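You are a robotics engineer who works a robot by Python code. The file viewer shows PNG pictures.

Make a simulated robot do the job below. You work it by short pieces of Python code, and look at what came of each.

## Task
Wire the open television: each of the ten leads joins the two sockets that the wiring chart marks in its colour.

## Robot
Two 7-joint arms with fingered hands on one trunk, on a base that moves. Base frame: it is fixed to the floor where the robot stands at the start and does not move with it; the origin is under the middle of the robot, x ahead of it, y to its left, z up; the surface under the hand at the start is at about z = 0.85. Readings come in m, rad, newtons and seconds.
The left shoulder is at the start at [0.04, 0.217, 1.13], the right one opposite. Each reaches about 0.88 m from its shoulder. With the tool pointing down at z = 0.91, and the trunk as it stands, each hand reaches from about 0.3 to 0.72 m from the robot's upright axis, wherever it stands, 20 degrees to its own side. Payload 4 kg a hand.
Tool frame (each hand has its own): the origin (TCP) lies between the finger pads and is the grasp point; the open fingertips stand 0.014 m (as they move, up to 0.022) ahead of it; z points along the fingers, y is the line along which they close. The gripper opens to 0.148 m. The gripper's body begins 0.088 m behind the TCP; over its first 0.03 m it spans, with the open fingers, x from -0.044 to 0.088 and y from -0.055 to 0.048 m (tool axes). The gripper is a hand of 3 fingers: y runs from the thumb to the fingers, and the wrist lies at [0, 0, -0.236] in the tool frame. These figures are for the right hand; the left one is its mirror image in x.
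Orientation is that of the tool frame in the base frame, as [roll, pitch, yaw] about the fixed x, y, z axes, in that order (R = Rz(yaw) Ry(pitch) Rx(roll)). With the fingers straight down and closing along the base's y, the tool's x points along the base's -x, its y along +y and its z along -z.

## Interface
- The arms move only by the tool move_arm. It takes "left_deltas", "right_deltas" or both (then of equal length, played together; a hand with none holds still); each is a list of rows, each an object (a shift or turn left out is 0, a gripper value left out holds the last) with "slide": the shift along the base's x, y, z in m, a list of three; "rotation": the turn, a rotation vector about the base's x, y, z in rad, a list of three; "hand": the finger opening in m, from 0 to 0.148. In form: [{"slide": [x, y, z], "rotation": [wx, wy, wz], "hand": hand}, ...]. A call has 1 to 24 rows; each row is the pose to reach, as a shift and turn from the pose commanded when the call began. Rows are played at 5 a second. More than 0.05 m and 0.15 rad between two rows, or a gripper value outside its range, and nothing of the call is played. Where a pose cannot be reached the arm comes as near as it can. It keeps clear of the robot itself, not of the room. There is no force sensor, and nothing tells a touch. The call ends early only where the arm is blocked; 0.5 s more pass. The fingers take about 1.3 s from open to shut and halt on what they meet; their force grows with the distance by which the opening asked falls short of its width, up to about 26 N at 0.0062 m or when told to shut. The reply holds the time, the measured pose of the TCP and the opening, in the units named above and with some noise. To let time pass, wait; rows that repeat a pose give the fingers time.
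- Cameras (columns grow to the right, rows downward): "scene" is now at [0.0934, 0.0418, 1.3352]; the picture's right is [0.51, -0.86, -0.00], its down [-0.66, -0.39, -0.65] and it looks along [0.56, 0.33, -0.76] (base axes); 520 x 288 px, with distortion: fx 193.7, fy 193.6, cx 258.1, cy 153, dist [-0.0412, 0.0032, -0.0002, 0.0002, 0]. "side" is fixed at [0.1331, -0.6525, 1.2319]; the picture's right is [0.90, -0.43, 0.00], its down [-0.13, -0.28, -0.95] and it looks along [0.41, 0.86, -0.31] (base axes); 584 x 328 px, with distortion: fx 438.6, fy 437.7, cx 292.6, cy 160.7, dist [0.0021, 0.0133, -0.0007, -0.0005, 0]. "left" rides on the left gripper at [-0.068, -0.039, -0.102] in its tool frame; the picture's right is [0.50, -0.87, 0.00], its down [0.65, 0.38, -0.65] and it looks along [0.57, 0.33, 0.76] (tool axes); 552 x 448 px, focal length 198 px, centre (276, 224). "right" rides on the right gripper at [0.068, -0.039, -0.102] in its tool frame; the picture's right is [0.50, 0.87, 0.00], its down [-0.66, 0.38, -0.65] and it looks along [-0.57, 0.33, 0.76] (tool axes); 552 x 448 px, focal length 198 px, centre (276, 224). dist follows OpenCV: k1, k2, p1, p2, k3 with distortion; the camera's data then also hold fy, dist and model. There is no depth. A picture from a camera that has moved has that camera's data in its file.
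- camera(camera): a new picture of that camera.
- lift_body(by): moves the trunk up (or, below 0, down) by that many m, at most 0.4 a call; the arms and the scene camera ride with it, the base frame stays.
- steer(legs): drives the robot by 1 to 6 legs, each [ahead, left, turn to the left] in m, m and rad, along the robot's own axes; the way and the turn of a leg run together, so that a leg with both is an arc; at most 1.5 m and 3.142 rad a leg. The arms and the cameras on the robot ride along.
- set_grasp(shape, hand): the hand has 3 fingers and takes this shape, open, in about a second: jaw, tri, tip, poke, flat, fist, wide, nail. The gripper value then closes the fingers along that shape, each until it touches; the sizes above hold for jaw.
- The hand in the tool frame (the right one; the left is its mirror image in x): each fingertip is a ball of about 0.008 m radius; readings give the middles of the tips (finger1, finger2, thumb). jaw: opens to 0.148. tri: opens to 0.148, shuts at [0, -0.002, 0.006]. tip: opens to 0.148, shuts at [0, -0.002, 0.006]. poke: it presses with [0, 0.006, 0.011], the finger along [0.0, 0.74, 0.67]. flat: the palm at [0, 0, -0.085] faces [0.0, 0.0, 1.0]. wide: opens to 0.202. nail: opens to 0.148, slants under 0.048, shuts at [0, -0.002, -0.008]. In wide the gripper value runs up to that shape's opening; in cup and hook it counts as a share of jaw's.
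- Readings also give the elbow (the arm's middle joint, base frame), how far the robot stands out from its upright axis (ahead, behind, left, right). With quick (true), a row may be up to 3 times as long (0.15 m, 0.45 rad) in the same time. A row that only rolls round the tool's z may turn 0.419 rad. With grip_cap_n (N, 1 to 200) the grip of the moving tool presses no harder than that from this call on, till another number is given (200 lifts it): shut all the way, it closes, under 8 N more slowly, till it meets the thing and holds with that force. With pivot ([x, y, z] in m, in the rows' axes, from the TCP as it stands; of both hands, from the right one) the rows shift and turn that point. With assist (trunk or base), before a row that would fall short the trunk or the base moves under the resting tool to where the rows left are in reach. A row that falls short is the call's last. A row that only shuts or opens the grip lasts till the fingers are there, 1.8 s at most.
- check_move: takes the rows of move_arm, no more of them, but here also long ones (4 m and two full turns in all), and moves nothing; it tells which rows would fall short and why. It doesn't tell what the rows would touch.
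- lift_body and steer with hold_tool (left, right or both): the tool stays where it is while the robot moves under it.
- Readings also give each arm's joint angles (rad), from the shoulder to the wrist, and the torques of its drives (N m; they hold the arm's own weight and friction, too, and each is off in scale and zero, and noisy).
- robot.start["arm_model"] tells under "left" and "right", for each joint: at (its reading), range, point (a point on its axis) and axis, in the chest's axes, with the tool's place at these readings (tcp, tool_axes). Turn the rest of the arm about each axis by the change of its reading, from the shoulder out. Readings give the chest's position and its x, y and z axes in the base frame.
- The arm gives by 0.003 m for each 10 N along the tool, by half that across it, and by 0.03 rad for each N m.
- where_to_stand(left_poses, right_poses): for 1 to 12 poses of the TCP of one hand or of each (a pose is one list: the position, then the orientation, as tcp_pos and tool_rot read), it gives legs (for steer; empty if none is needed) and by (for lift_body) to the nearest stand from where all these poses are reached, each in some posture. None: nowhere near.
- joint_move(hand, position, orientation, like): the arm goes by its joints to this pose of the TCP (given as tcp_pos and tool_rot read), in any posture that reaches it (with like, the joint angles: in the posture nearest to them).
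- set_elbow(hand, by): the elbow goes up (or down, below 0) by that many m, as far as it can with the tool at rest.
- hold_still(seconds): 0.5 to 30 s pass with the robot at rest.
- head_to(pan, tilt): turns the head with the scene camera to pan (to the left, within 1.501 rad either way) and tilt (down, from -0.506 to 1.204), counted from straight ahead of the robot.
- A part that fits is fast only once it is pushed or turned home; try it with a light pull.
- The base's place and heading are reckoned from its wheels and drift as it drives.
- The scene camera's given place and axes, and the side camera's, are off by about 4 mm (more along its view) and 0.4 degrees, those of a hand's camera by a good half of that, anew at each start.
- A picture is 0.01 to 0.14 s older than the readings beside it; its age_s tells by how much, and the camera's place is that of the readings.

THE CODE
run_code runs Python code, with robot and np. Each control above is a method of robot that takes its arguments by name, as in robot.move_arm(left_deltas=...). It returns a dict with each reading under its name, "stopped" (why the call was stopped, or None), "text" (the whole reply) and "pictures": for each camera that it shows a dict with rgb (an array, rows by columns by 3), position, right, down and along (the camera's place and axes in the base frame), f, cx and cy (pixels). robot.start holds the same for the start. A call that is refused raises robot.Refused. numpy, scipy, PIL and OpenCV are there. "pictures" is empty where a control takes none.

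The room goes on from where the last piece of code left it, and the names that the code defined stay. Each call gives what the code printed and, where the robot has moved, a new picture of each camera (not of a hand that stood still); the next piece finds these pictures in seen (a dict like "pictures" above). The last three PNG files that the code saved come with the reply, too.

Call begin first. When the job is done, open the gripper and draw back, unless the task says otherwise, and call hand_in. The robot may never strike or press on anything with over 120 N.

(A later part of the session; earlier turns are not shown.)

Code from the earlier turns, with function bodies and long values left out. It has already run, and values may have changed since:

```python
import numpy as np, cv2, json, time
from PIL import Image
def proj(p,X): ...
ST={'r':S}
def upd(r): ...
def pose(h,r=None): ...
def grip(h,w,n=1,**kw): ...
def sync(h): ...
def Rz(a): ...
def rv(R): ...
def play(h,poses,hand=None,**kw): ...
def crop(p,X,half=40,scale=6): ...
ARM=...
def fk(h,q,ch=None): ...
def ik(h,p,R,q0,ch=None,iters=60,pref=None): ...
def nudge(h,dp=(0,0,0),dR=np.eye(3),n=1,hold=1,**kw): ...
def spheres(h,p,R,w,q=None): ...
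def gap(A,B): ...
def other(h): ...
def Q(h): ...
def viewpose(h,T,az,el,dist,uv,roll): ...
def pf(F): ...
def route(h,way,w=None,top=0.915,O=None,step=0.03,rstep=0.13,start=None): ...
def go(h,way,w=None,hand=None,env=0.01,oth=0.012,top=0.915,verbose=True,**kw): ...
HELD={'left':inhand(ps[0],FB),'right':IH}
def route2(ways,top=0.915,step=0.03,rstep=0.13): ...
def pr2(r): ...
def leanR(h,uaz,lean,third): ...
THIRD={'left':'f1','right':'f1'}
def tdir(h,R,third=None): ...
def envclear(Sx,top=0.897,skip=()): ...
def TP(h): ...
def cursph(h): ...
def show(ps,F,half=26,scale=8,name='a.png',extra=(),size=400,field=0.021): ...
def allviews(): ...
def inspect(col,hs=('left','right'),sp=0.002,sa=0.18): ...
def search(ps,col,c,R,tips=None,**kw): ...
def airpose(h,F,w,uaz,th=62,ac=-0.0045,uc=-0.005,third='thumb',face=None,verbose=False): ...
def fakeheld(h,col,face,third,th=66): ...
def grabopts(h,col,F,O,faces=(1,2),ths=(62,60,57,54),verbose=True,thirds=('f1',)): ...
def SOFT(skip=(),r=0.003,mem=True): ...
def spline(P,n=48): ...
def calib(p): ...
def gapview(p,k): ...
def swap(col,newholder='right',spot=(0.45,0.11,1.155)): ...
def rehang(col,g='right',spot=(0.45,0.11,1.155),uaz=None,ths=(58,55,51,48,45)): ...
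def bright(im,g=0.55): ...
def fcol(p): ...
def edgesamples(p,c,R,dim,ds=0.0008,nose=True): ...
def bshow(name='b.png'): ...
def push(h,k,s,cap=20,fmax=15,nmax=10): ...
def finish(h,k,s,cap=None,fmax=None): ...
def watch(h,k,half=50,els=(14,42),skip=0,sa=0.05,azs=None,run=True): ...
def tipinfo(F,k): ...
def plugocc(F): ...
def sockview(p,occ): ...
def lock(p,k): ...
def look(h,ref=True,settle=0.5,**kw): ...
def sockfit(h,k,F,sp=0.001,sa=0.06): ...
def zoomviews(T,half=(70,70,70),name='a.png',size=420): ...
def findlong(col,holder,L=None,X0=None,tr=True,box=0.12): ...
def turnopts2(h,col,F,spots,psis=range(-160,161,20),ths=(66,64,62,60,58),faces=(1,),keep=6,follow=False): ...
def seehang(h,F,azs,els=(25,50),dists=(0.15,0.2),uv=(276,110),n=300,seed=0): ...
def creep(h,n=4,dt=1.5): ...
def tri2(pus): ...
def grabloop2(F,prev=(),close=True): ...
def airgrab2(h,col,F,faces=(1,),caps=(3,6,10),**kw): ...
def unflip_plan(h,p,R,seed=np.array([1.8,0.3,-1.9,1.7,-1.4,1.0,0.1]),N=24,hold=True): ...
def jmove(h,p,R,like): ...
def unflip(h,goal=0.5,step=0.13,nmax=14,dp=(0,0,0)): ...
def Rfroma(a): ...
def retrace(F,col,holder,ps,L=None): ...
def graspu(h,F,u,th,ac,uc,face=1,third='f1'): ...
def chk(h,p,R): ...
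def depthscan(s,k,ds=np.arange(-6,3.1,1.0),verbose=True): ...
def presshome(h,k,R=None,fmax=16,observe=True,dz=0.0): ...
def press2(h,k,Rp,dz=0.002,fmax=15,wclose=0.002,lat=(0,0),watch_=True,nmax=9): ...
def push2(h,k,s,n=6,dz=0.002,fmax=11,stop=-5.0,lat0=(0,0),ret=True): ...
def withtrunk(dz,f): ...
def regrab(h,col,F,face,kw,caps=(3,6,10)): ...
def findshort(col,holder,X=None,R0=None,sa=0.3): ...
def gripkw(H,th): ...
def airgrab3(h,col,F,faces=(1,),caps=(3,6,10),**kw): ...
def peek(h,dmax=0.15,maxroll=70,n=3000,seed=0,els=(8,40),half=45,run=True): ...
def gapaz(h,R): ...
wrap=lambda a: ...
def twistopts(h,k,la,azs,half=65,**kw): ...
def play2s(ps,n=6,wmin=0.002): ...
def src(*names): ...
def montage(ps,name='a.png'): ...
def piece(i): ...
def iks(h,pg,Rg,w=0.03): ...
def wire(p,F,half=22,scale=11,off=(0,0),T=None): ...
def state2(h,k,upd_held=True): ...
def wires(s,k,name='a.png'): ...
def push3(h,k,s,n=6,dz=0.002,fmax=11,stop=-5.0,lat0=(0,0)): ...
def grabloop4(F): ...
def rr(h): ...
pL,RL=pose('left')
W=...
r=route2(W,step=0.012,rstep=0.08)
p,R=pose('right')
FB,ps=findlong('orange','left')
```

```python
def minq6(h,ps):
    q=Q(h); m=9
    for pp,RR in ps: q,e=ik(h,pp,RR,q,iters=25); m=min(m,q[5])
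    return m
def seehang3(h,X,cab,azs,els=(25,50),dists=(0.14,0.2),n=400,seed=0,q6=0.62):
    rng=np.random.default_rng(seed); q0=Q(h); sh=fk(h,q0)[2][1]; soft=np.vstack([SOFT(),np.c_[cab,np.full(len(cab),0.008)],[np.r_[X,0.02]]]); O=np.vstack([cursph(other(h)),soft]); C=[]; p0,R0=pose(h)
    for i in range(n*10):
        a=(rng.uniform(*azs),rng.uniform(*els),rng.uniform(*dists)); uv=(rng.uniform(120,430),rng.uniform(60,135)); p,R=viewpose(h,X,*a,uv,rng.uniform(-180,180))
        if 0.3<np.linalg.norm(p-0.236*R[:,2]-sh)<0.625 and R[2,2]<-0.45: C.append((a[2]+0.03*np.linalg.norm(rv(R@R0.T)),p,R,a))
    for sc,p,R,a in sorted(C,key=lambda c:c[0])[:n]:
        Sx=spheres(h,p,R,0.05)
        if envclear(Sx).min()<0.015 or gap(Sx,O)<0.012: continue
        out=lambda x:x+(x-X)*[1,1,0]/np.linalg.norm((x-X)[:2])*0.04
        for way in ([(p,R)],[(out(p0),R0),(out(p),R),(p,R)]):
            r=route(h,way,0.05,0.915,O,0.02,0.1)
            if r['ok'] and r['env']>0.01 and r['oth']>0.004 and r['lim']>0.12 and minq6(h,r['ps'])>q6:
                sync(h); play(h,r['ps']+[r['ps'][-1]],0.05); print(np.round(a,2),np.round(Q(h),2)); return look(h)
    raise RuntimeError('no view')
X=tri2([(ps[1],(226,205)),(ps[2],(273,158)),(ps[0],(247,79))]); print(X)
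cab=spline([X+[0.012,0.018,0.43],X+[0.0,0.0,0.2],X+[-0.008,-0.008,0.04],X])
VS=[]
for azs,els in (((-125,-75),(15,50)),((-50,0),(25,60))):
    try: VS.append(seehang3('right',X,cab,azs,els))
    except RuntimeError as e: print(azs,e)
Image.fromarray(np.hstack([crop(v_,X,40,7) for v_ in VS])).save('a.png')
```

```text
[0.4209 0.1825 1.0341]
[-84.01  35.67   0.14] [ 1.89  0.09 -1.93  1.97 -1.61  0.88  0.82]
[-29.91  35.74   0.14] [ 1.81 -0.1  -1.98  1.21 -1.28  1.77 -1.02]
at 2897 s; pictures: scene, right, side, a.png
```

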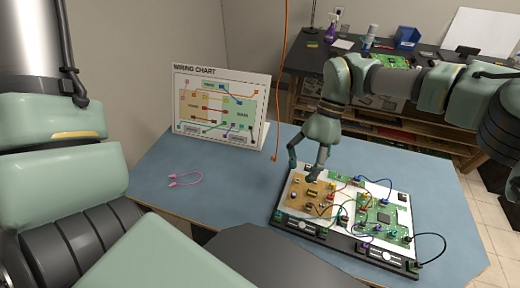

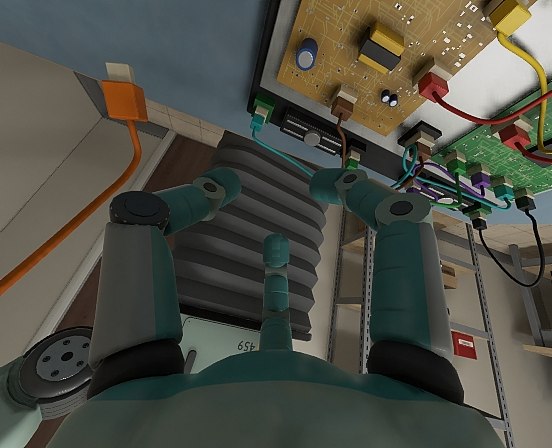

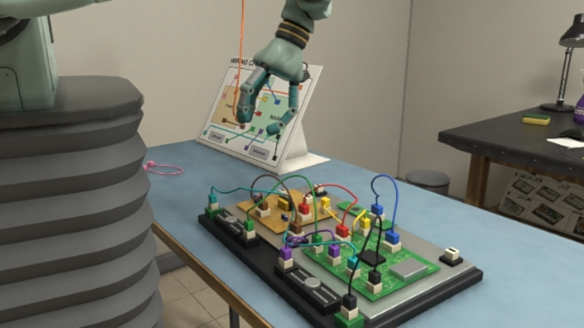

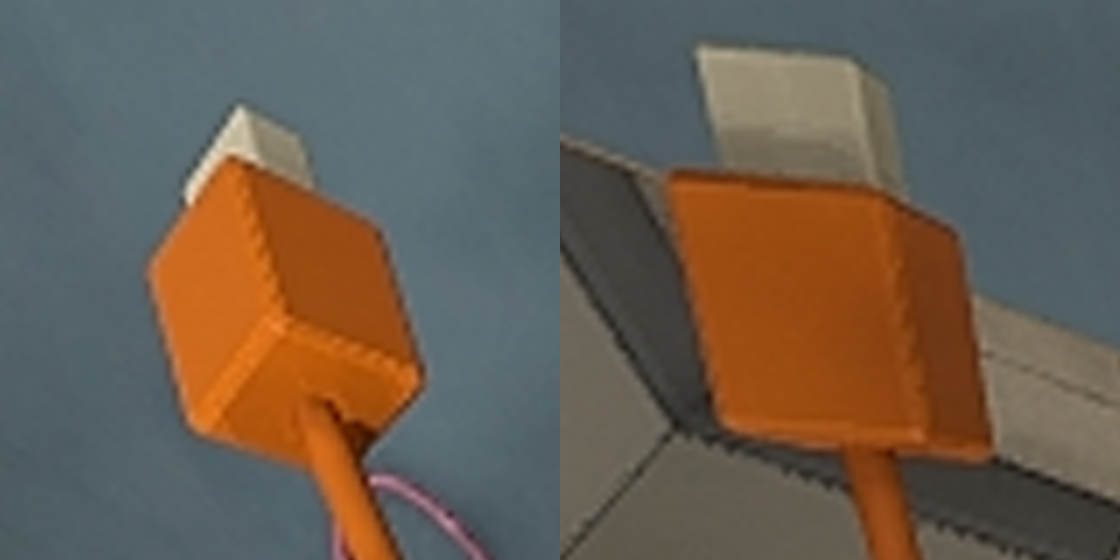

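```python
best=None
for a0 in ((0.2,0.7,-0.65),(0,0.85,-0.5),(0.4,0.5,-0.75)):
    F=search(VS,'orange',X,Rfroma(a0),sp=0.003,sa=0.25,rollfree=True,tries=4,ef=dict(freecam=0.0004)); pf(F)
    if best is None or F['q'].sum()>best['q'].sum(): best=F
F2=best; show(VS,F2); print(np.round(F2['R'],2))
ps=allviews(); retrace(F2,'orange','left',ps)
```

```text
c [0.4174 0.1834 1.0348] a [ 0.586  0.429 -0.688] Y [-0.311  0.902  0.299] q [0.68 0.75] sd [0.3 0.3 0.3 0.4 0.3 0.4] s [467. 471. 465. 466.]
c [0.4174 0.1834 1.0348] a [ 0.585  0.43  -0.688] Y [-0.31   0.902  0.299] q [0.68 0.74] sd [0.3 0.3 0.3 0.4 0.3 0.4] s [467. 467. 466. 470.]
c [0.4174 0.1834 1.0348] a [ 0.585  0.43  -0.687] Y [-0.312  0.902  0.299] q [0.68 0.74] sd [0.3 0.3 0.3 0.4 0.3 0.4] s [468. 470. 468. 471.]
[[ 0.59 -0.31  0.75]
 [ 0.43  0.9   0.04]
 [-0.69  0.3   0.66]]
cord cost 0.36 [[-5.0, -3.0, 6.0], [-9.0, -8.0, 15.0], [-11.0, -11.0, 27.0], [-10.0, -12.0, 42.0], [-7.0, -11.0, 59.0], [-3.0, -9.0, 79.0], [3.0, -4.0, 102.0], [9.0, 2.0, 129.0]]
at 2898 s; pictures: scene, side, a.png
```

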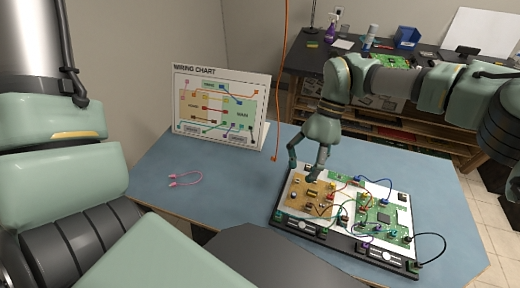

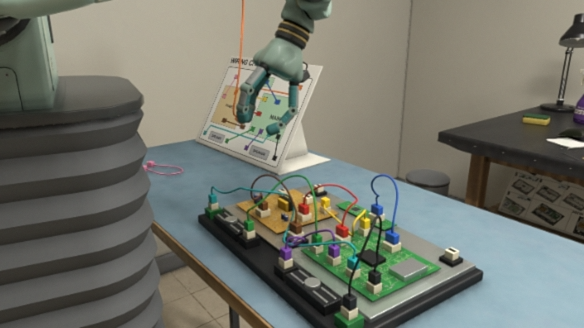

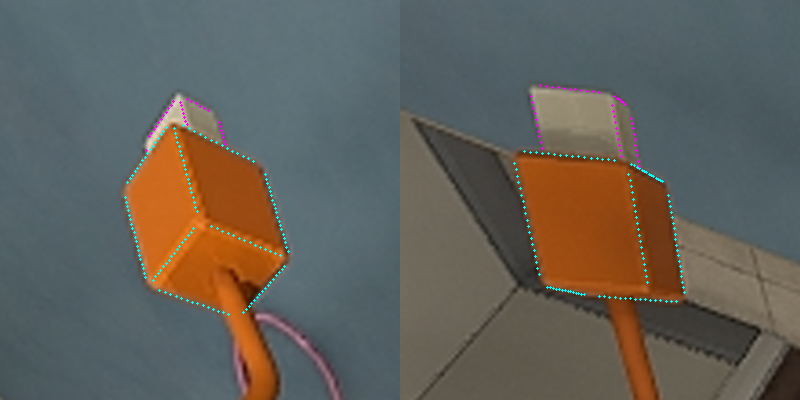

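```python
def ucfor(th): return float(np.clip(0.0133-0.0216*np.sin(np.radians(th)),-0.0058,0))
def kwfor(th): return dict(th=th,ac=-0.0052 if th<63 else -0.0048,uc=ucfor(th))
def poseu(h,F,sg,th):
    u=F['R'][:,1]*sg; return airpose(h,F,False,np.degrees(np.arctan2(u[1],u[0])),third='f1',face=1,**kwfor(th))
cabp=np.c_[F2['cab'][:-2],np.full(46,0.0017)]
for sg in (1,-1):
    for th in (50,54,58,62,66,70,74):
        pg,Rg=poseu('right',F2,sg,th); print(sg,th,[round(gap(spheres('right',pg,Rg,ww),cabp[:-2]),4) for ww in (0.044,0.03,0.018)],np.round(Rg[:,2],2),iks('right',pg,Rg))
Image.fromarray(np.hstack([cv2.polylines(np.ascontiguousarray(v_['rgb']).copy(),[np.round(proj(v_,F2['cab'][20:])).astype(np.int32)],False,(255,255,255),1) for v_ in VS])).save('a.png')
```

```text
1 50 [np.float64(-0.0093), np.float64(-0.0111), np.float64(-0.0099)] [ 0.65 -0.25 -0.72] None
1 54 [np.float64(-0.0076), np.float64(-0.0105), np.float64(-0.0113)] [ 0.66 -0.18 -0.73] None
1 58 [np.float64(-0.004), np.float64(-0.0064), np.float64(-0.0077)] [ 0.66 -0.11 -0.74] None
1 62 [np.float64(0.0), np.float64(-0.0022), np.float64(-0.0036)] [ 0.66 -0.04 -0.75] None
1 66 [np.float64(0.0034), np.float64(0.0013), np.float64(-0.0003)] [ 0.66  0.03 -0.75] (np.float64(0.04), array([ 1.7 , -0.36, -1.81,  1.82, -2.82,  2.06, -2.19]), np.float64(0.122), np.float64(0.118))
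1 70 [np.float64(0.0066), np.float64(0.0049), np.float64(0.0026)] [ 0.66  0.09 -0.75] (np.float64(0.06), array([ 1.8 , -0.34, -1.88,  1.88, -2.69,  1.84, -1.99]), np.float64(0.122), np.float64(0.116))
1 74 [np.float64(0.0099), np.float64(0.008), np.float64(0.0057)] [ 0.65  0.16 -0.74] (np.float64(0.1), array([ 1.8 , -0.3 , -1.89,  1.94, -2.73,  1.78, -1.95]), np.float64(0.121), np.float64(0.114))
-1 50 [np.float64(0.0077), np.float64(0.0071), np.float64(0.0064)] [ 0.25  0.91 -0.33] (np.float64(0.44), array([ 1.32,  0.34, -1.81,  2.07,  0.21, -0.58, -1.46]), np.float64(0.102), np.float64(0.072))
-1 54 [np.float64(0.0061), np.float64(0.0051), np.float64(0.0046)] [ 0.29  0.88 -0.38] (np.float64(0.41), array([ 1.55,  0.24, -2.05,  2.11,  0.03, -0.72, -0.98]), np.float64(0.108), np.float64(0.079))
-1 58 [np.float64(0.0033), np.float64(0.0031), np.float64(0.0033)] [ 0.33  0.84 -0.42] (np.float64(0.27), array([ 1.79,  0.06, -2.29,  2.13, -0.06, -0.89, -0.53]), np.float64(0.112), np.float64(0.082))
-1 62 [np.float64(0.0), np.float64(0.0), np.float64(0.0006)] [ 0.37  0.8  -0.47] (np.float64(0.32), array([ 1.79,  0.05, -2.25,  2.16,  0.12, -0.95, -0.63]), np.float64(0.116), np.float64(0.086))
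-1 66 [np.float64(-0.0033), np.float64(-0.0027), np.float64(-0.0015)] [ 0.41  0.76 -0.51] None
-1 70 [np.float64(-0.0063), np.float64(-0.0062), np.float64(-0.0049)] [ 0.44  0.71 -0.54] None
-1 74 [np.float64(-0.0086), np.float64(-0.0096), np.float64(-0.0084)] [ 0.48  0.66 -0.58] None
at 2898 s; pictures: a.png
```

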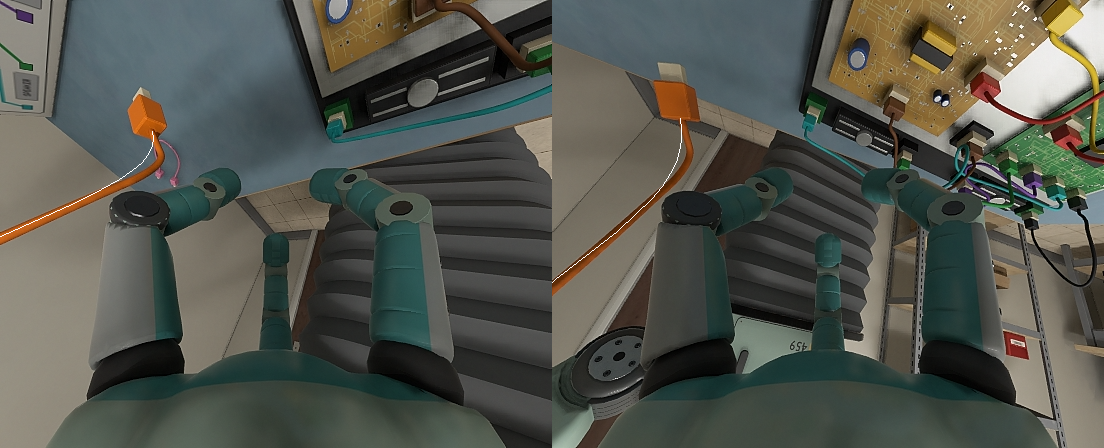

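```python
pL,RL=pose('left'); qL=Q('left'); res=[]
for spot in ([0.42,0.16,1.04],[0.40,0.10,1.04],[0.38,0.06,1.05]):
  spot=np.array(spot)
  for psi in range(0,121,15):
    Rr=Rz(psi); ph=spot+Rr@(pL-F2['c']); qq=qL.copy(); qq[6]+=np.radians(psi); qh,eh=ik('left',ph,Rr@RL,qq,iters=50)
    Ft=dict(c=spot,R=Rr@F2['R']); pg,Rg=poseu('right',Ft,-1,57)
    q,e=ik('right',pg,Rg,np.array([1.8,0.2,-1.8,1.6,-1.3,1.1,-0.3]),iters=60); lim=np.minimum(q-ARM['right']['lo'],ARM['right']['hi']-q).min(); Sx=spheres('right',pg,Rg,0.044,q)
    if e<1e-3: print(spot,psi,'lim %.2f'%lim,np.round(q,2),'env %.3f soft %.3f'%(envclear(Sx).min(),gap(Sx,SOFT())),'holder e %.3f lim %.2f'%(eh,np.minimum(qh-ARM['left']['lo'],ARM['left']['hi']-qh).min()))
```

```text
[0.42 0.16 1.04] 15 lim 0.34 [ 1.42  0.4  -1.8   2.01 -2.52  0.33  0.82] env 0.114 soft 0.076 holder e 0.000 lim 0.39
[0.42 0.16 1.04] 30 lim 0.73 [ 1.29  0.39 -1.59  1.79 -1.31  0.55 -0.67] env 0.116 soft 0.081 holder e 0.000 lim 0.40
[0.42 0.16 1.04] 45 lim 0.69 [ 1.26  0.29 -1.49  1.52 -1.12  0.99 -1.23] env 0.116 soft 0.085 holder e 0.000 lim 0.39
[0.42 0.16 1.04] 60 lim 0.55 [ 1.31  0.14 -1.53  1.21 -1.07  1.4  -1.66] env 0.116 soft 0.100 holder e 0.000 lim 0.37
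[0.42 0.16 1.04] 75 lim 0.33 [ 1.38 -0.07 -1.65  0.79 -1.13  1.89 -2.13] env 0.117 soft 0.108 holder e 0.000 lim 0.35
[0.4  0.1  1.04] 0 lim 0.09 [ 0.67  0.43 -0.99  2.33 -2.77  1.2   0.16] env 0.100 soft 0.046 holder e 0.000 lim 0.42
[0.4  0.1  1.04] 15 lim 0.36 [ 1.39  0.58 -1.79  2.15 -2.46  0.33  0.69] env 0.102 soft 0.048 holder e 0.000 lim 0.45
[0.4  0.1  1.04] 30 lim 0.57 [ 1.29  0.56 -1.6   1.94 -1.28  0.55 -0.71] env 0.104 soft 0.054 holder e 0.000 lim 0.43
[0.4  0.1  1.04] 45 lim 0.81 [ 1.26  0.46 -1.51  1.7  -1.1   0.97 -1.23] env 0.108 soft 0.060 holder e 0.000 lim 0.41
[0.4  0.1  1.04] 60 lim 0.73 [ 1.3   0.33 -1.53  1.43 -1.06  1.36 -1.62] env 0.112 soft 0.060 holder e 0.000 lim 0.39
[0.4  0.1  1.04] 75 lim 0.55 [ 1.37  0.15 -1.63  1.13 -1.1   1.76 -2.01] env 0.112 soft 0.064 holder e 0.000 lim 0.37
[0.4  0.1  1.04] 90 lim 0.33 [ 1.43 -0.07 -1.8   0.76 -1.25  2.23 -2.52] env 0.112 soft 0.073 holder e 0.000 lim 0.35
[0.38 0.06 1.05] 0 lim 0.07 [ 0.86  0.65 -1.21  2.45 -2.79  1.01  0.48] env 0.111 soft 0.041 holder e 0.000 lim 0.43
[0.38 0.06 1.05] 15 lim 0.24 [ 1.42  0.71 -1.83  2.27 -2.45  0.31  0.68] env 0.110 soft 0.044 holder e 0.000 lim 0.44
[0.38 0.06 1.05] 30 lim 0.45 [ 1.3   0.69 -1.61  2.06 -1.26  0.55 -0.73] env 0.110 soft 0.043 holder e 0.000 lim 0.42
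[0.38 0.06 1.05] 45 lim 0.68 [ 1.27  0.59 -1.51  1.83 -1.08  0.96 -1.22] env 0.110 soft 0.051 holder e 0.000 lim 0.40
[0.38 0.06 1.05] 60 lim 0.86 [ 1.31  0.46 -1.53  1.59 -1.05  1.33 -1.58] env 0.110 soft 0.056 holder e 0.000 lim 0.37
[0.38 0.06 1.05] 75 lim 0.70 [ 1.38  0.29 -1.61  1.34 -1.09  1.7  -1.93] env 0.111 soft 0.059 holder e 0.000 lim 0.35
[0.38 0.06 1.05] 90 lim 0.51 [ 1.44  0.11 -1.74  1.07 -1.2   2.08 -2.34] env 0.113 soft 0.058 holder e 0.000 lim 0.33
[0.38 0.06 1.05] 105 lim 0.09 [ 1.5  -0.11 -1.95  0.78 -1.42  2.53 -2.91] env 0.115 soft 0.060 holder e 0.000 lim 0.31
at 2898 s; pictures: none, as the robot has not moved
```

```python
p,R=pose('right'); go('right',[(p+[0.02,-0.04,0.02],R)],verbose=False)
spot=np.array([0.42,0.16,1.04]); Rr=Rz(47); go('left',[(spot+Rr@(pL-F2['c']),Rr@RL)],step=0.005,rstep=0.04); upd(robot.hold_still(seconds=12))
Ft=dict(c=spot,R=Rr@F2['R'],cab=spot+(F2['cab']-F2['c'])@Rr.T)
VS=[]
for azs,els in (((-100,-65),(15,50)),((-35,5),(25,60))):
    try: VS.append(seehang3('right',spot,Ft['cab'],azs,els))
    except RuntimeError as e: print(azs,e)
F3=search(VS,'orange',spot,Ft['R'],sp=0.004,sa=0.2,tries=4,ef=dict(freecam=0.0004)); pf(F3); show(VS,F3); print(np.round(F3['R'],2))
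ps=allviews(); retrace(F3,'orange','left',ps); cabp=np.c_[F3['cab'][:-2],np.full(46,0.0017)]
for th in (54,57,60):
    pg,Rg=poseu('right',F3,-1,th); print(th,[round(gap(spheres('right',pg,Rg,ww),cabp[:-2]),4) for ww in (0.044,0.03,0.018)],np.round(Rg[:,2],2),iks('right',pg,Rg))
```

```text
route left ok True env 0.449 oth 0.169 lim 0.36 [ 2.55  0.5  -1.69  1.34 -1.85  2.5   0.59] 21
[-65.14  38.88   0.14] [ 1.83  0.24 -1.92  1.94 -1.55  1.04 -0.15]
[-34.2   47.79   0.14] [ 1.61  0.23 -1.68  1.52 -1.13  1.38 -1.02]
c [0.4177 0.1595 1.0393] a [ 0.315  0.657 -0.685] Y [-0.713  0.64   0.287] q [0.75 0.79] sd [0.3 0.3 0.4 0.3 0.4 0.4] s [338. 339. 339. 339.]
[[ 0.31 -0.71  0.63]
 [ 0.66  0.64  0.4 ]
 [-0.69  0.29  0.67]]
cord cost 0.39 [[-3.0, -5.0, 5.0], [-5.0, -12.0, 13.0], [-5.0, -16.0, 22.0], [-3.0, -18.0, 34.0], [-1.0, -17.0, 50.0], [2.0, -14.0, 72.0], [5.0, -7.0, 96.0], [8.0, 2.0, 124.0]]
54 [np.float64(0.0036), np.float64(0.004), np.float64(0.0036)] [-0.16  0.91 -0.39] (np.float64(0.75), array([ 1.05,  0.36, -1.27,  1.76, -1.59,  0.85, -0.71]), np.float64(0.117), np.float64(0.058))
57 [np.float64(0.0014), np.float64(0.0015), np.float64(0.0016)] [-0.12  0.9  -0.42] (np.float64(0.71), array([ 1.23,  0.39, -1.51,  1.81, -1.48,  0.61, -0.57]), np.float64(0.118), np.float64(0.08))
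60 [np.float64(-0.0013), np.float64(-0.0006), np.float64(-0.0007)] [-0.08  0.89 -0.45] (np.float64(0.66), array([ 1.27,  0.39, -1.55,  1.85, -1.61,  0.57, -0.4 ]), np.float64(0.12), np.float64(0.082))
at 2920 s; pictures: scene, right, left, side, a.png
```

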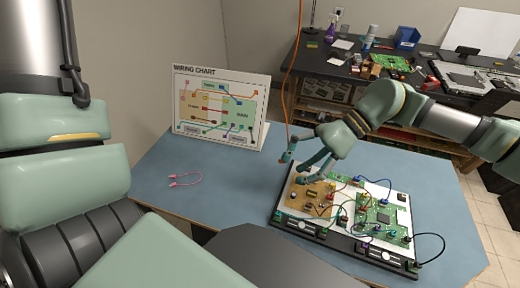

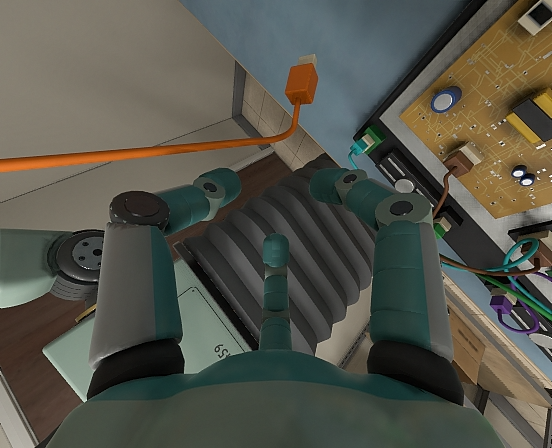

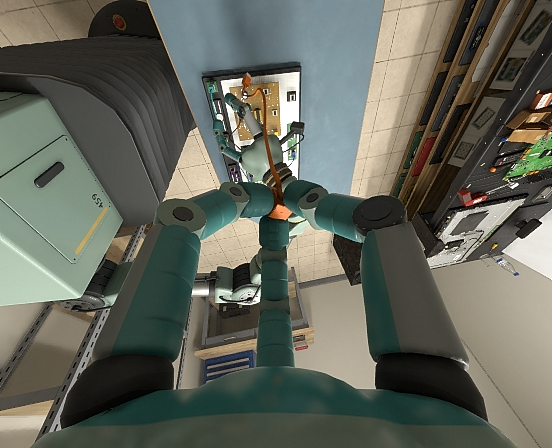

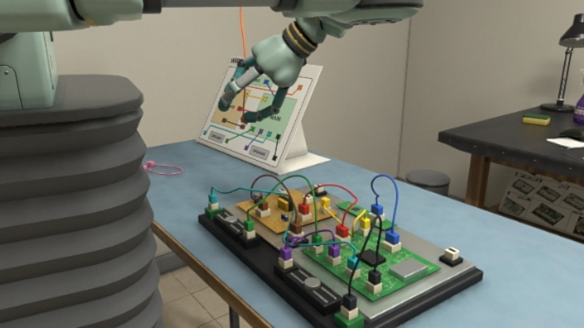

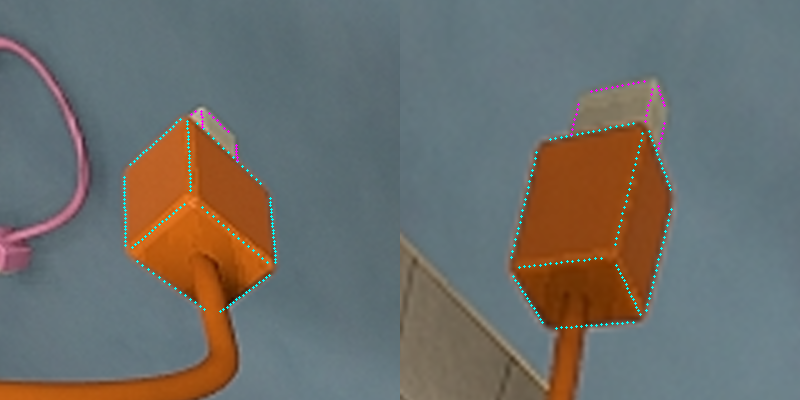

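```python
p,R=pose('right'); go('right',[(p+[0.025,-0.035,0.01],R)],verbose=False)
pL,RL=pose('left'); Rr=Rz(25); go('left',[(spot+Rr@(pL-F3['c']),Rr@RL)],step=0.005,rstep=0.04); upd(robot.hold_still(seconds=10))
Ft=dict(c=spot,R=Rz(20)@F3['R'],cab=spot+(F3['cab']-F3['c'])@Rz(20).T)
VS=[]
for azs,els in (((-100,-70),(15,50)),((-35,5),(25,60))):
    try: VS.append(seehang3('right',spot,Ft['cab'],azs,els))
    except RuntimeError as e: print(azs,e)
F4=search(VS,'orange',spot,Ft['R'],sp=0.004,sa=0.2,tries=4,ef=dict(freecam=0.0004)); pf(F4); print(np.round(F4['R'],2))
ps=allviews()
for p_ in VS: p_['sph']=ps[0]['sph']
retrace(F4,'orange','left',ps)
Image.fromarray(np.hstack([cv2.polylines(np.ascontiguousarray(v_['rgb']).copy(),[np.round(proj(v_,F4['cab'][20:])).astype(np.int32)],False,(255,255,255),1) for v_ in VS])).save('a.png')
cabp=np.c_[F4['cab'][:-2],np.full(46,0.0017)]
for th in (52,55,58):
    pg,Rg=poseu('right',F4,-1,th); print(th,[round(gap(spheres('right',pg,Rg,ww),cabp[:-2]),4) for ww in (0.044,0.03,0.018)],np.round(Rg[:,2],2),iks('right',pg,Rg))
```

```text
route left ok True env 0.462 oth 0.234 lim 0.31 [ 2.57  0.45 -1.72  1.32 -1.92  2.56  0.96] 11
[-70.58  33.9    0.14] [ 1.52  0.47 -1.77  2.02 -1.46  0.62 -0.39]
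[-34.2   47.79   0.14] [ 1.62  0.23 -1.69  1.53 -1.12  1.36 -1.02]
c [0.4215 0.1583 1.0411] a [-0.025  0.709 -0.705] Y [-0.92   0.259  0.293] q [0.7  0.67] sd [0.3 0.4 0.4 0.4 0.4 0.5] s [245. 243. 243. 242.]
[[-0.02 -0.92  0.39]
 [ 0.71  0.26  0.66]
 [-0.71  0.29  0.65]]
cord cost 0.39 [[0.0, -6.0, 6.0], [0.0, -12.0, 15.0], [1.0, -16.0, 28.0], [1.0, -16.0, 46.0], [3.0, -12.0, 68.0], [4.0, -5.0, 95.0], [5.0, 5.0, 123.0], [5.0, 14.0, 150.0]]
52 [np.float64(0.0111), np.float64(0.0104), np.float64(0.0095)] [-0.59  0.72 -0.38] (np.float64(0.54), array([ 1.28,  0.14, -1.48,  1.16, -1.09,  1.45, -1.65]), np.float64(0.118), np.float64(0.098))
55 [np.float64(0.0097), np.float64(0.0092), np.float64(0.0081)] [-0.55  0.73 -0.41] (np.float64(0.57), array([ 1.29,  0.16, -1.49,  1.24, -1.1 ,  1.37, -1.57]), np.float64(0.119), np.float64(0.098))
58 [np.float64(0.0067), np.float64(0.0071), np.float64(0.0069)] [-0.51  0.74 -0.44] (np.float64(0.59), array([ 1.3 ,  0.19, -1.49,  1.31, -1.12,  1.29, -1.48]), np.float64(0.121), np.float64(0.098))
at 2940 s; pictures: scene, left, side, a.png
```

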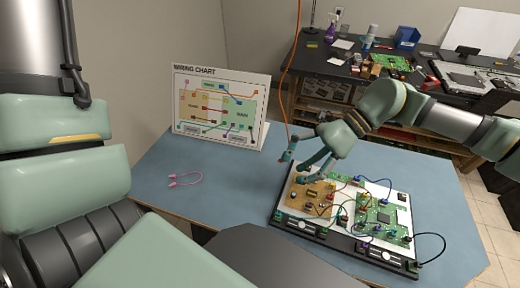

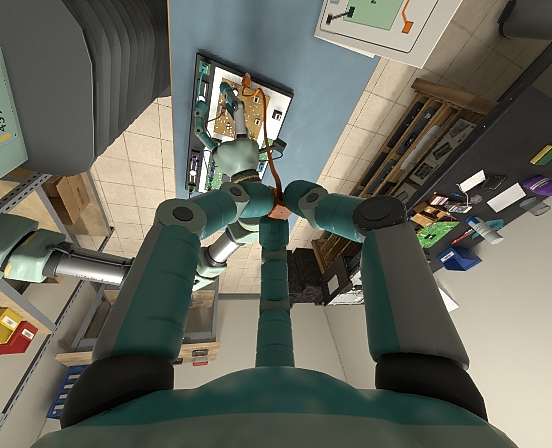

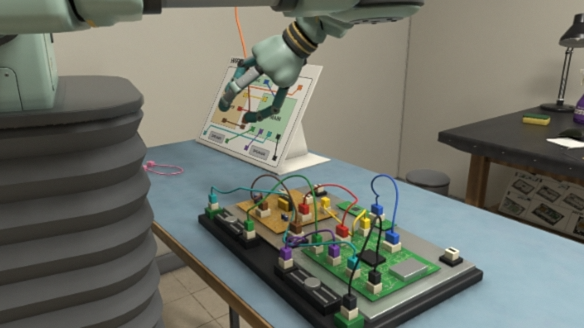

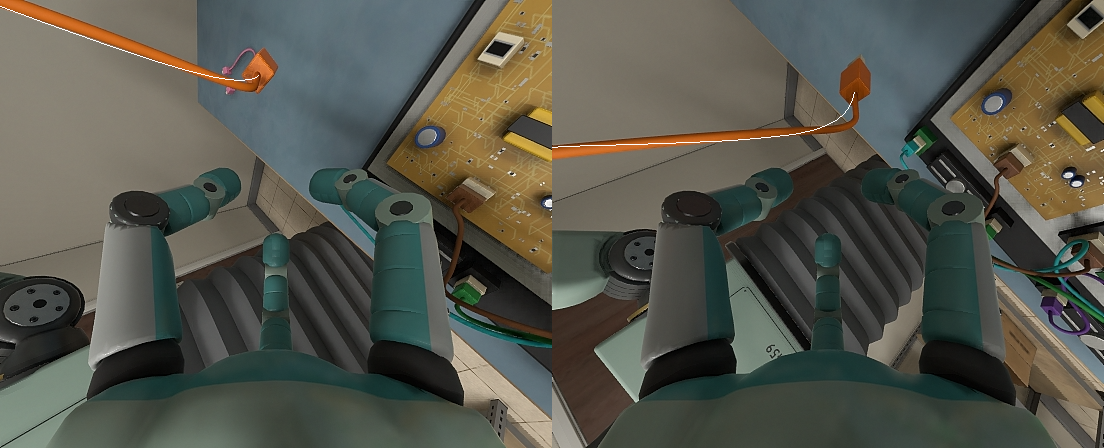

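```python
def approach(h,F,sg,th,col,run=True,wopen=0.044):
    pg,Rg=poseu(h,F,sg,th); cabp=np.vstack([np.c_[F['cab'][:-3],np.full(45,0.0017)],[np.r_[F['c']+F['R'][:,0]*a,0.008] for a in (-0.003,0.004,0.011)]]); rng=np.random.default_rng(0); best=None
    S0=spheres(h,pg,Rg,wopen); t=tdir(h,Rg,'f1')
    for i in range(250):
        d=-Rg[:,2]*rng.uniform(0,1)+t*rng.uniform(-0.2,1)+np.cross(t,Rg[:,2])*rng.uniform(-0.7,0.7); d/=np.linalg.norm(d)
        g=[gap(S0+np.r_[d*x,0],cabp) for x in (0.006,0.012,0.02,0.03,0.045,0.06)]; sc=min(g)+0.1*g[-1]
        if best is None or sc>best[0]: best=(sc,d,g)
    _,d,g=best; print('approach',np.round(d,2),np.round(g,4)); pre=pg+d*0.06
    soft=np.vstack([SOFT(),cabp+[0,0,0,0.003]]); O=np.vstack([cursph(other(h)),soft]); p0,R0=pose(h); X=F['c']
    out=lambda x,e:x+(x-X)*[1,1,0]/np.linalg.norm((x-X)[:2])*e
    for way in ([(pre,Rg)],[(out(p0,0.03),R0),(out(pre,0.03),Rg),(pre,Rg)],[(out(p0,0.06)+[0,0,0.02],R0),(out(pre,0.06)+[0,0,0.02],Rg),(pre,Rg)]):
        r=route(h,way,0.05,0.9,O,0.015,0.08); m6=minq6(h,r['ps']); print('  way',r['ok'],'env %.3f oth %.3f lim %.2f q6 %.2f'%(r['env'],r['oth'],r['lim'],m6))
        if r['ok'] and r['env']>0.008 and r['oth']>0.003 and m6>0.55: break
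    else: raise RuntimeError('no approach')
    if not run: return
    sync(h); play(h,r['ps']+[r['ps'][-1]],wopen); go(h,[(pg+d*0.008,Rg)],top=0.897,oth=0.008,verbose=False,step=0.01)
    u=F['R'][:,1]*sg; THIRD[h]='f1'; ST['grab']=(h,col,np.degrees(np.arctan2(u[1],u[0])),'f1',1,kwfor(th),(3,6,10)); return grabloop4(F)
FG=approach('right',F4,-1,59,'orange'); print(np.round(FG['c'],4),np.round(Q('right'),2))
```

```text
approach [ 0.92 -0.26 -0.29] [0.0112 0.0106 0.012  0.0167 0.0273 0.0399]
  way True env 0.097 oth -0.010 lim 0.52 q6 1.37
  way True env 0.097 oth 0.006 lim 0.52 q6 1.33
   ref 1 q [0.74] lat 0.9 rot 2 1view depth -0.1 moved [ 0.9 -0.4  1.6] err [-6.4  0.5  2.7] [ 1.1 -0.8  0.6]
   ref 1 q [0.69] lat 0.5 rot 2 1view depth 2.5 moved [ 0.3 -0.1 -0.4] err [ 0.7 -0.9 -0.2] [ 0.1  1.3 -1.8]
[0.4227 0.1578 1.0422] [ 1.32  0.2  -1.54  1.33 -1.07  1.25 -1.52]
at 2949 s; pictures: scene, right, side, a.png
```

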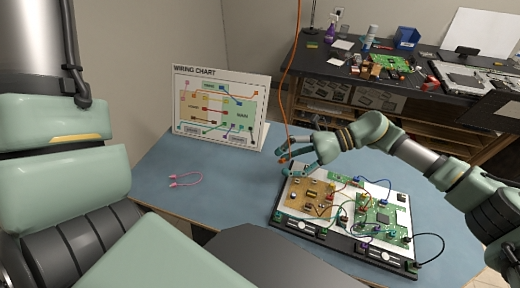

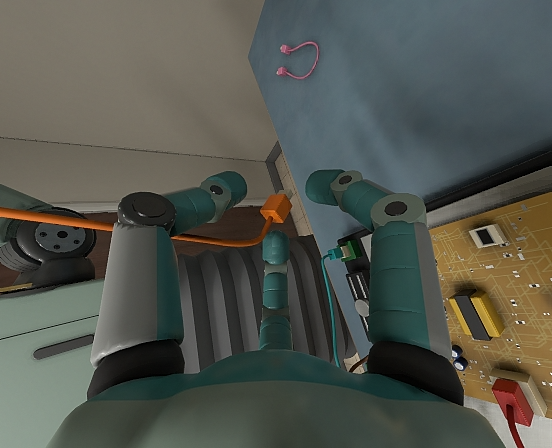

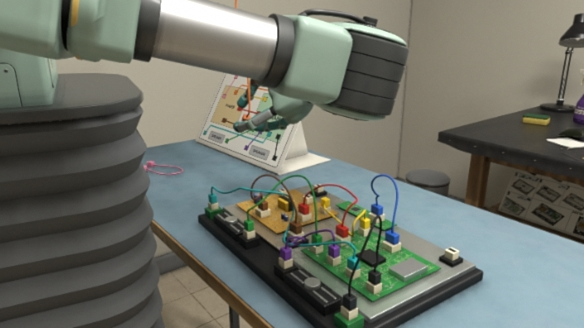

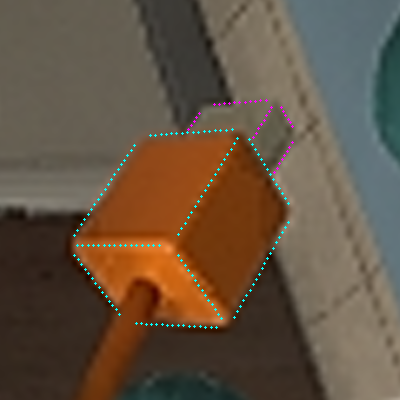

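```python
def closew(h,X,ws=(0.026,0.020,0.016,0.0125,0.009),cap=10):
    ims=[]
    for w_ in ws:
        grip(h,w_,n=3,grip_cap_n=cap); print(w_,ST['r'][h+'_width'],rr(h),np.round(TP(h)[:,2]*1000,1)); ims.append(crop(look(h,ref=False,settle=0),X,30,5))
    Image.fromarray(np.hstack(ims)).save('a.png')
nudge('right',(F4['c']-FG['c'])*0.5+[0.0003,-0.0004,0],n=1,hold=2)
closew('right',FG['c']); HELD['right']=fakeheld('right','orange',1,'f1',70)[0]; creep('right',2)
```

```text
0.026 0.0248 [21.4 21.  21. ] [6.4 5.6 6.6]
0.02 0.0179 [14.1 13.1 15.3] [4.5 5.  4.7]
0.016 0.0151 [12.  13.1 14.4] [4.5 5.  4.9]
0.0125 0.0142 [10.3 13.1 14.4] [4.1 5.  4.9]
0.009 0.0131 [ 9.9 11.9 13. ] [3.6 5.  5.3]
   w 0.0131 r [ 9.9 11.9 13. ]
   w 0.0137 r [10.  11.9 13. ]
at 2959 s; pictures: scene, right, side, a.png
```

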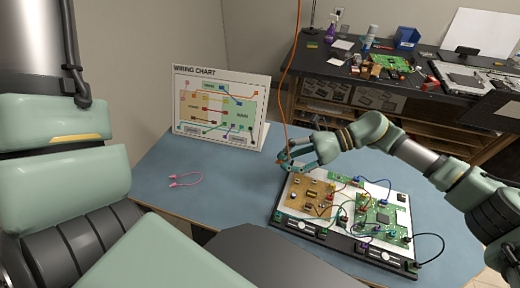

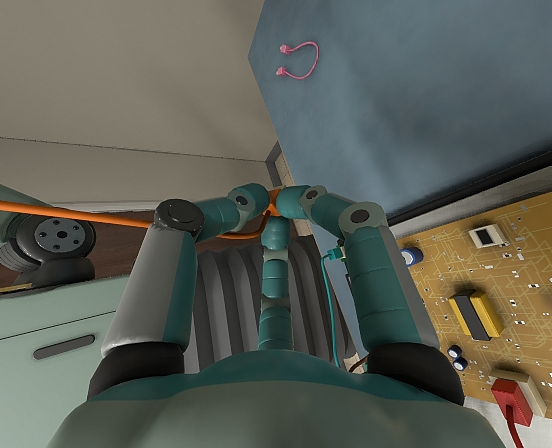

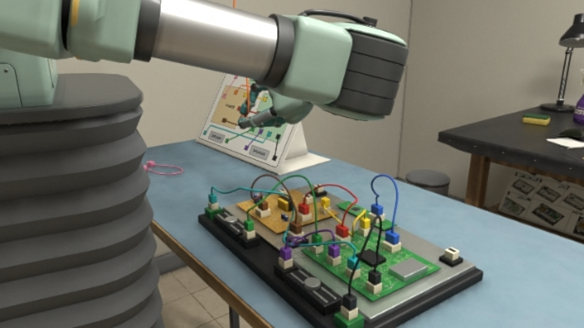

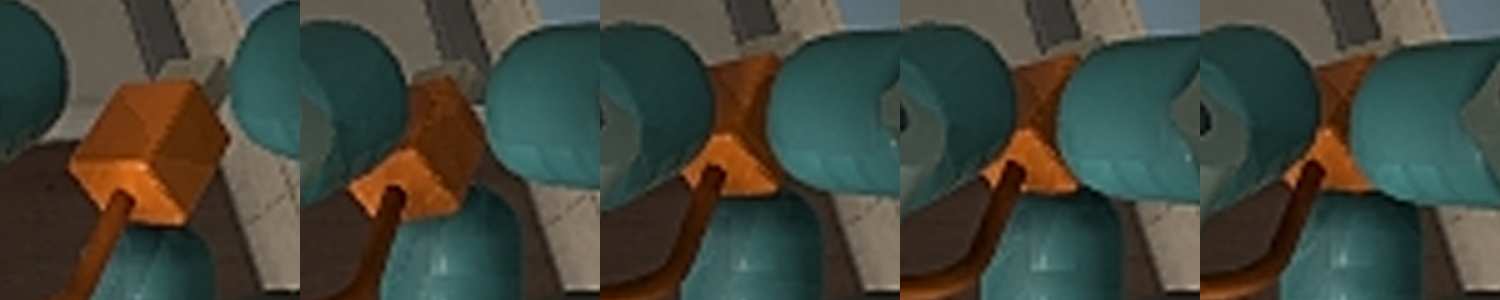

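```python
pL,RL=pose('left'); pR,RR_=pose('right'); Rn_=leanR('right',-60,28,'f1')
W={'left':[(pL+[0,0.02,-0.04],RL),(np.array([0.42,0.26,1.35]),leanR('left',135,14,'f1')),(np.array([0.43,0.30,1.25]),leanR('left',105,22,'f1')),(np.array([0.43,0.30,1.19]),leanR('left',95,25,'f1'))],
   'right':[(pR+[0,0,0.005],RR_),(np.array([0.425,0.15,1.08]),Rn_),(np.array([0.43,0.145,1.14]),leanR('right',-80,24,'f1')),(np.array([0.43,0.15,1.19]),leanR('right',-85,20,'f1'))]}
r=route2(W,step=0.012,rstep=0.07); pr2(r); assert r['ok'] and r['oth']>0.012 and r['dist']<0.43; print(minq6('right',r['ps']['right']))
play2s(r['ps'],n=10); print(np.round(Q('left'),2),np.round(Q('right'),2))
peek('left',dmax=0.17,maxroll=45,half=35,els=(5,35))
inspect('orange',hs=('right',),sp=0.0025,sa=0.25); creep('left',1); creep('right',1)
```

```text
route2 True None {'left': np.float64(0.222), 'right': np.float64(0.109)} oth 0.111 dist 0.407 {'left': [1.96, 1.2, -1.63, 1.85, -1.61, 1.83, -0.3], 'right': [2.15, 0.01, -1.88, 1.54, -1.17, 1.18, 0.38]}
1.038497288844189
10 0.0156 0.0103 {'left': [9.8, 11.2, 12.9], 'right': [8.9, 12.2, 12.2]}
20 0.0156 0.0099 {'left': [9.8, 11.2, 12.9], 'right': [10.7, 12.6, 13.0]}
30 0.0156 0.0086 {'left': [9.8, 11.2, 12.9], 'right': [10.5, 14.0, 13.0]}
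40 0.0156 0.0081 {'left': [9.8, 11.2, 12.9], 'right': [11.4, 11.2, 12.6]}
[ 1.94  1.18 -1.6   1.86 -1.62  1.84 -0.28] [ 2.16  0.02 -1.89  1.55 -1.16  1.17  0.38]
peek [109.38  22.07   0.13] [0.332 0.178 1.163] [ 1.79  1.3  -1.47  2.46 -1.52  1.25  0.21]
right q [0.62 0.73] [122, 71] [127. 113. 151.] tips [[-6.0, 15.0, 1.4], [-12.6, 0.0, 11.3], [-14.5, -0.3, -8.4]] theta 59 moved [5.6 2.  8.4] [-4.  -5.3 10. ]
   w 0.0156 r [10.3 11.2 12.9]
   w 0.0089 r [12.8 12.5 12.5]
at 2977 s; pictures: scene, right, left, side, a.png
```

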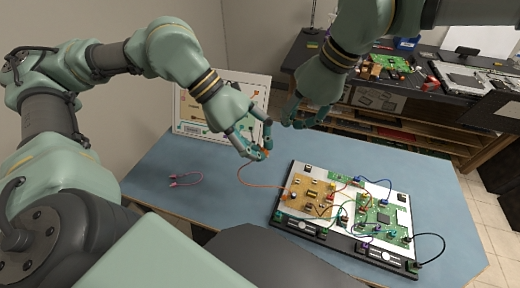

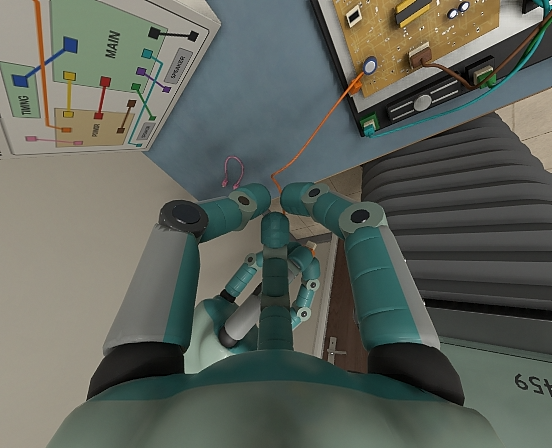

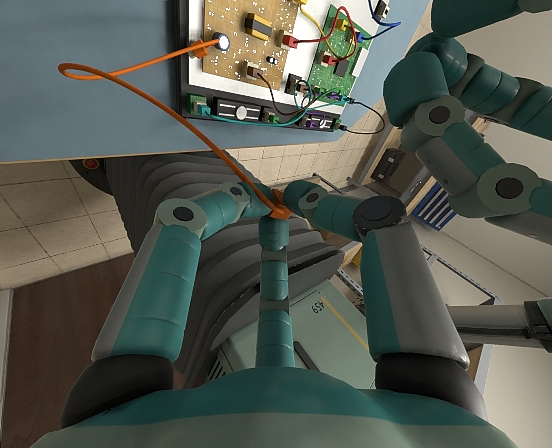

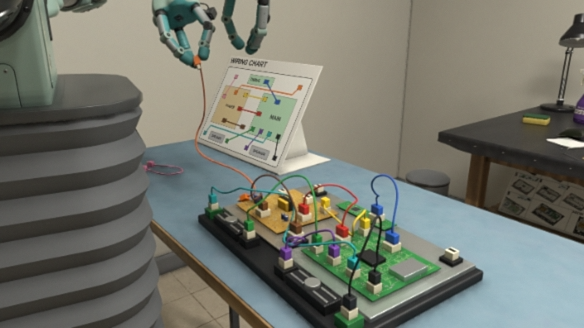

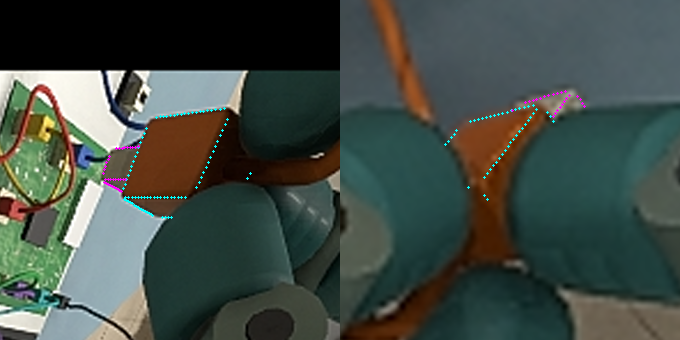

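```python
HELD['right']=None
go('right',[(np.array([0.46,0.0,1.15]),leanR('right',-75,22,'f1'))],hand=0.05,verbose=False)
way=[(np.array([0.40,0.19,1.24]),leanR('left',105,20,'f1')),(np.array([0.42,0.17,1.34]),leanR('left',108,14,'f1')),(np.array([0.42,0.18,1.455]),leanR('left',110,10,'f1')),(np.array([0.42,0.17,1.46]),leanR('left',170,10,'f1'))]
go('left',way,step=0.008,rstep=0.05); upd(robot.hold_still(seconds=14)); print(rr('left'),ST['r']['left_width'])
FB,ps=findlong('orange','left'); _=zoomviews(FB['c']+[0,0,0.03],(35,45,60),name='b.png')
```

```text
route left ok True env 0.241 oth 0.154 lim 0.37 [ 2.6   0.48 -1.8   1.33 -1.79  2.45  0.82] 62
[10.3 11.1 12.9] 0.0156
c [0.4052 0.1814 1.0562] a [-0.051  0.122 -0.991] Y [ 0.993 -0.104 -0.064] q [0.67 0.59] sd [0.6 0.8 0.6 3.4 2.3 3.6] s [21. 21. 21.]
vox 0.69 Z az -96 rel [-0.015  0.012 -0.403] 2
cord cost 0.35 len 0.458 [[0.0, -1.0, 8.0], [4.0, -6.0, 37.0], [6.0, -9.0, 73.0], [2.0, -3.0, 110.0], [-7.0, 13.0, 155.0], [-13.0, 25.0, 206.0], [-5.0, 15.0, 258.0], [1.0, 5.0, 307.0], [-3.0, 9.0, 351.0], [-6.0, 15.0, 389.0], [-1.0, 11.0, 414.0], [14.0, -5.0, 415.0]]
at 3009 s; pictures: scene, right, left, side, a.png, b.png
```

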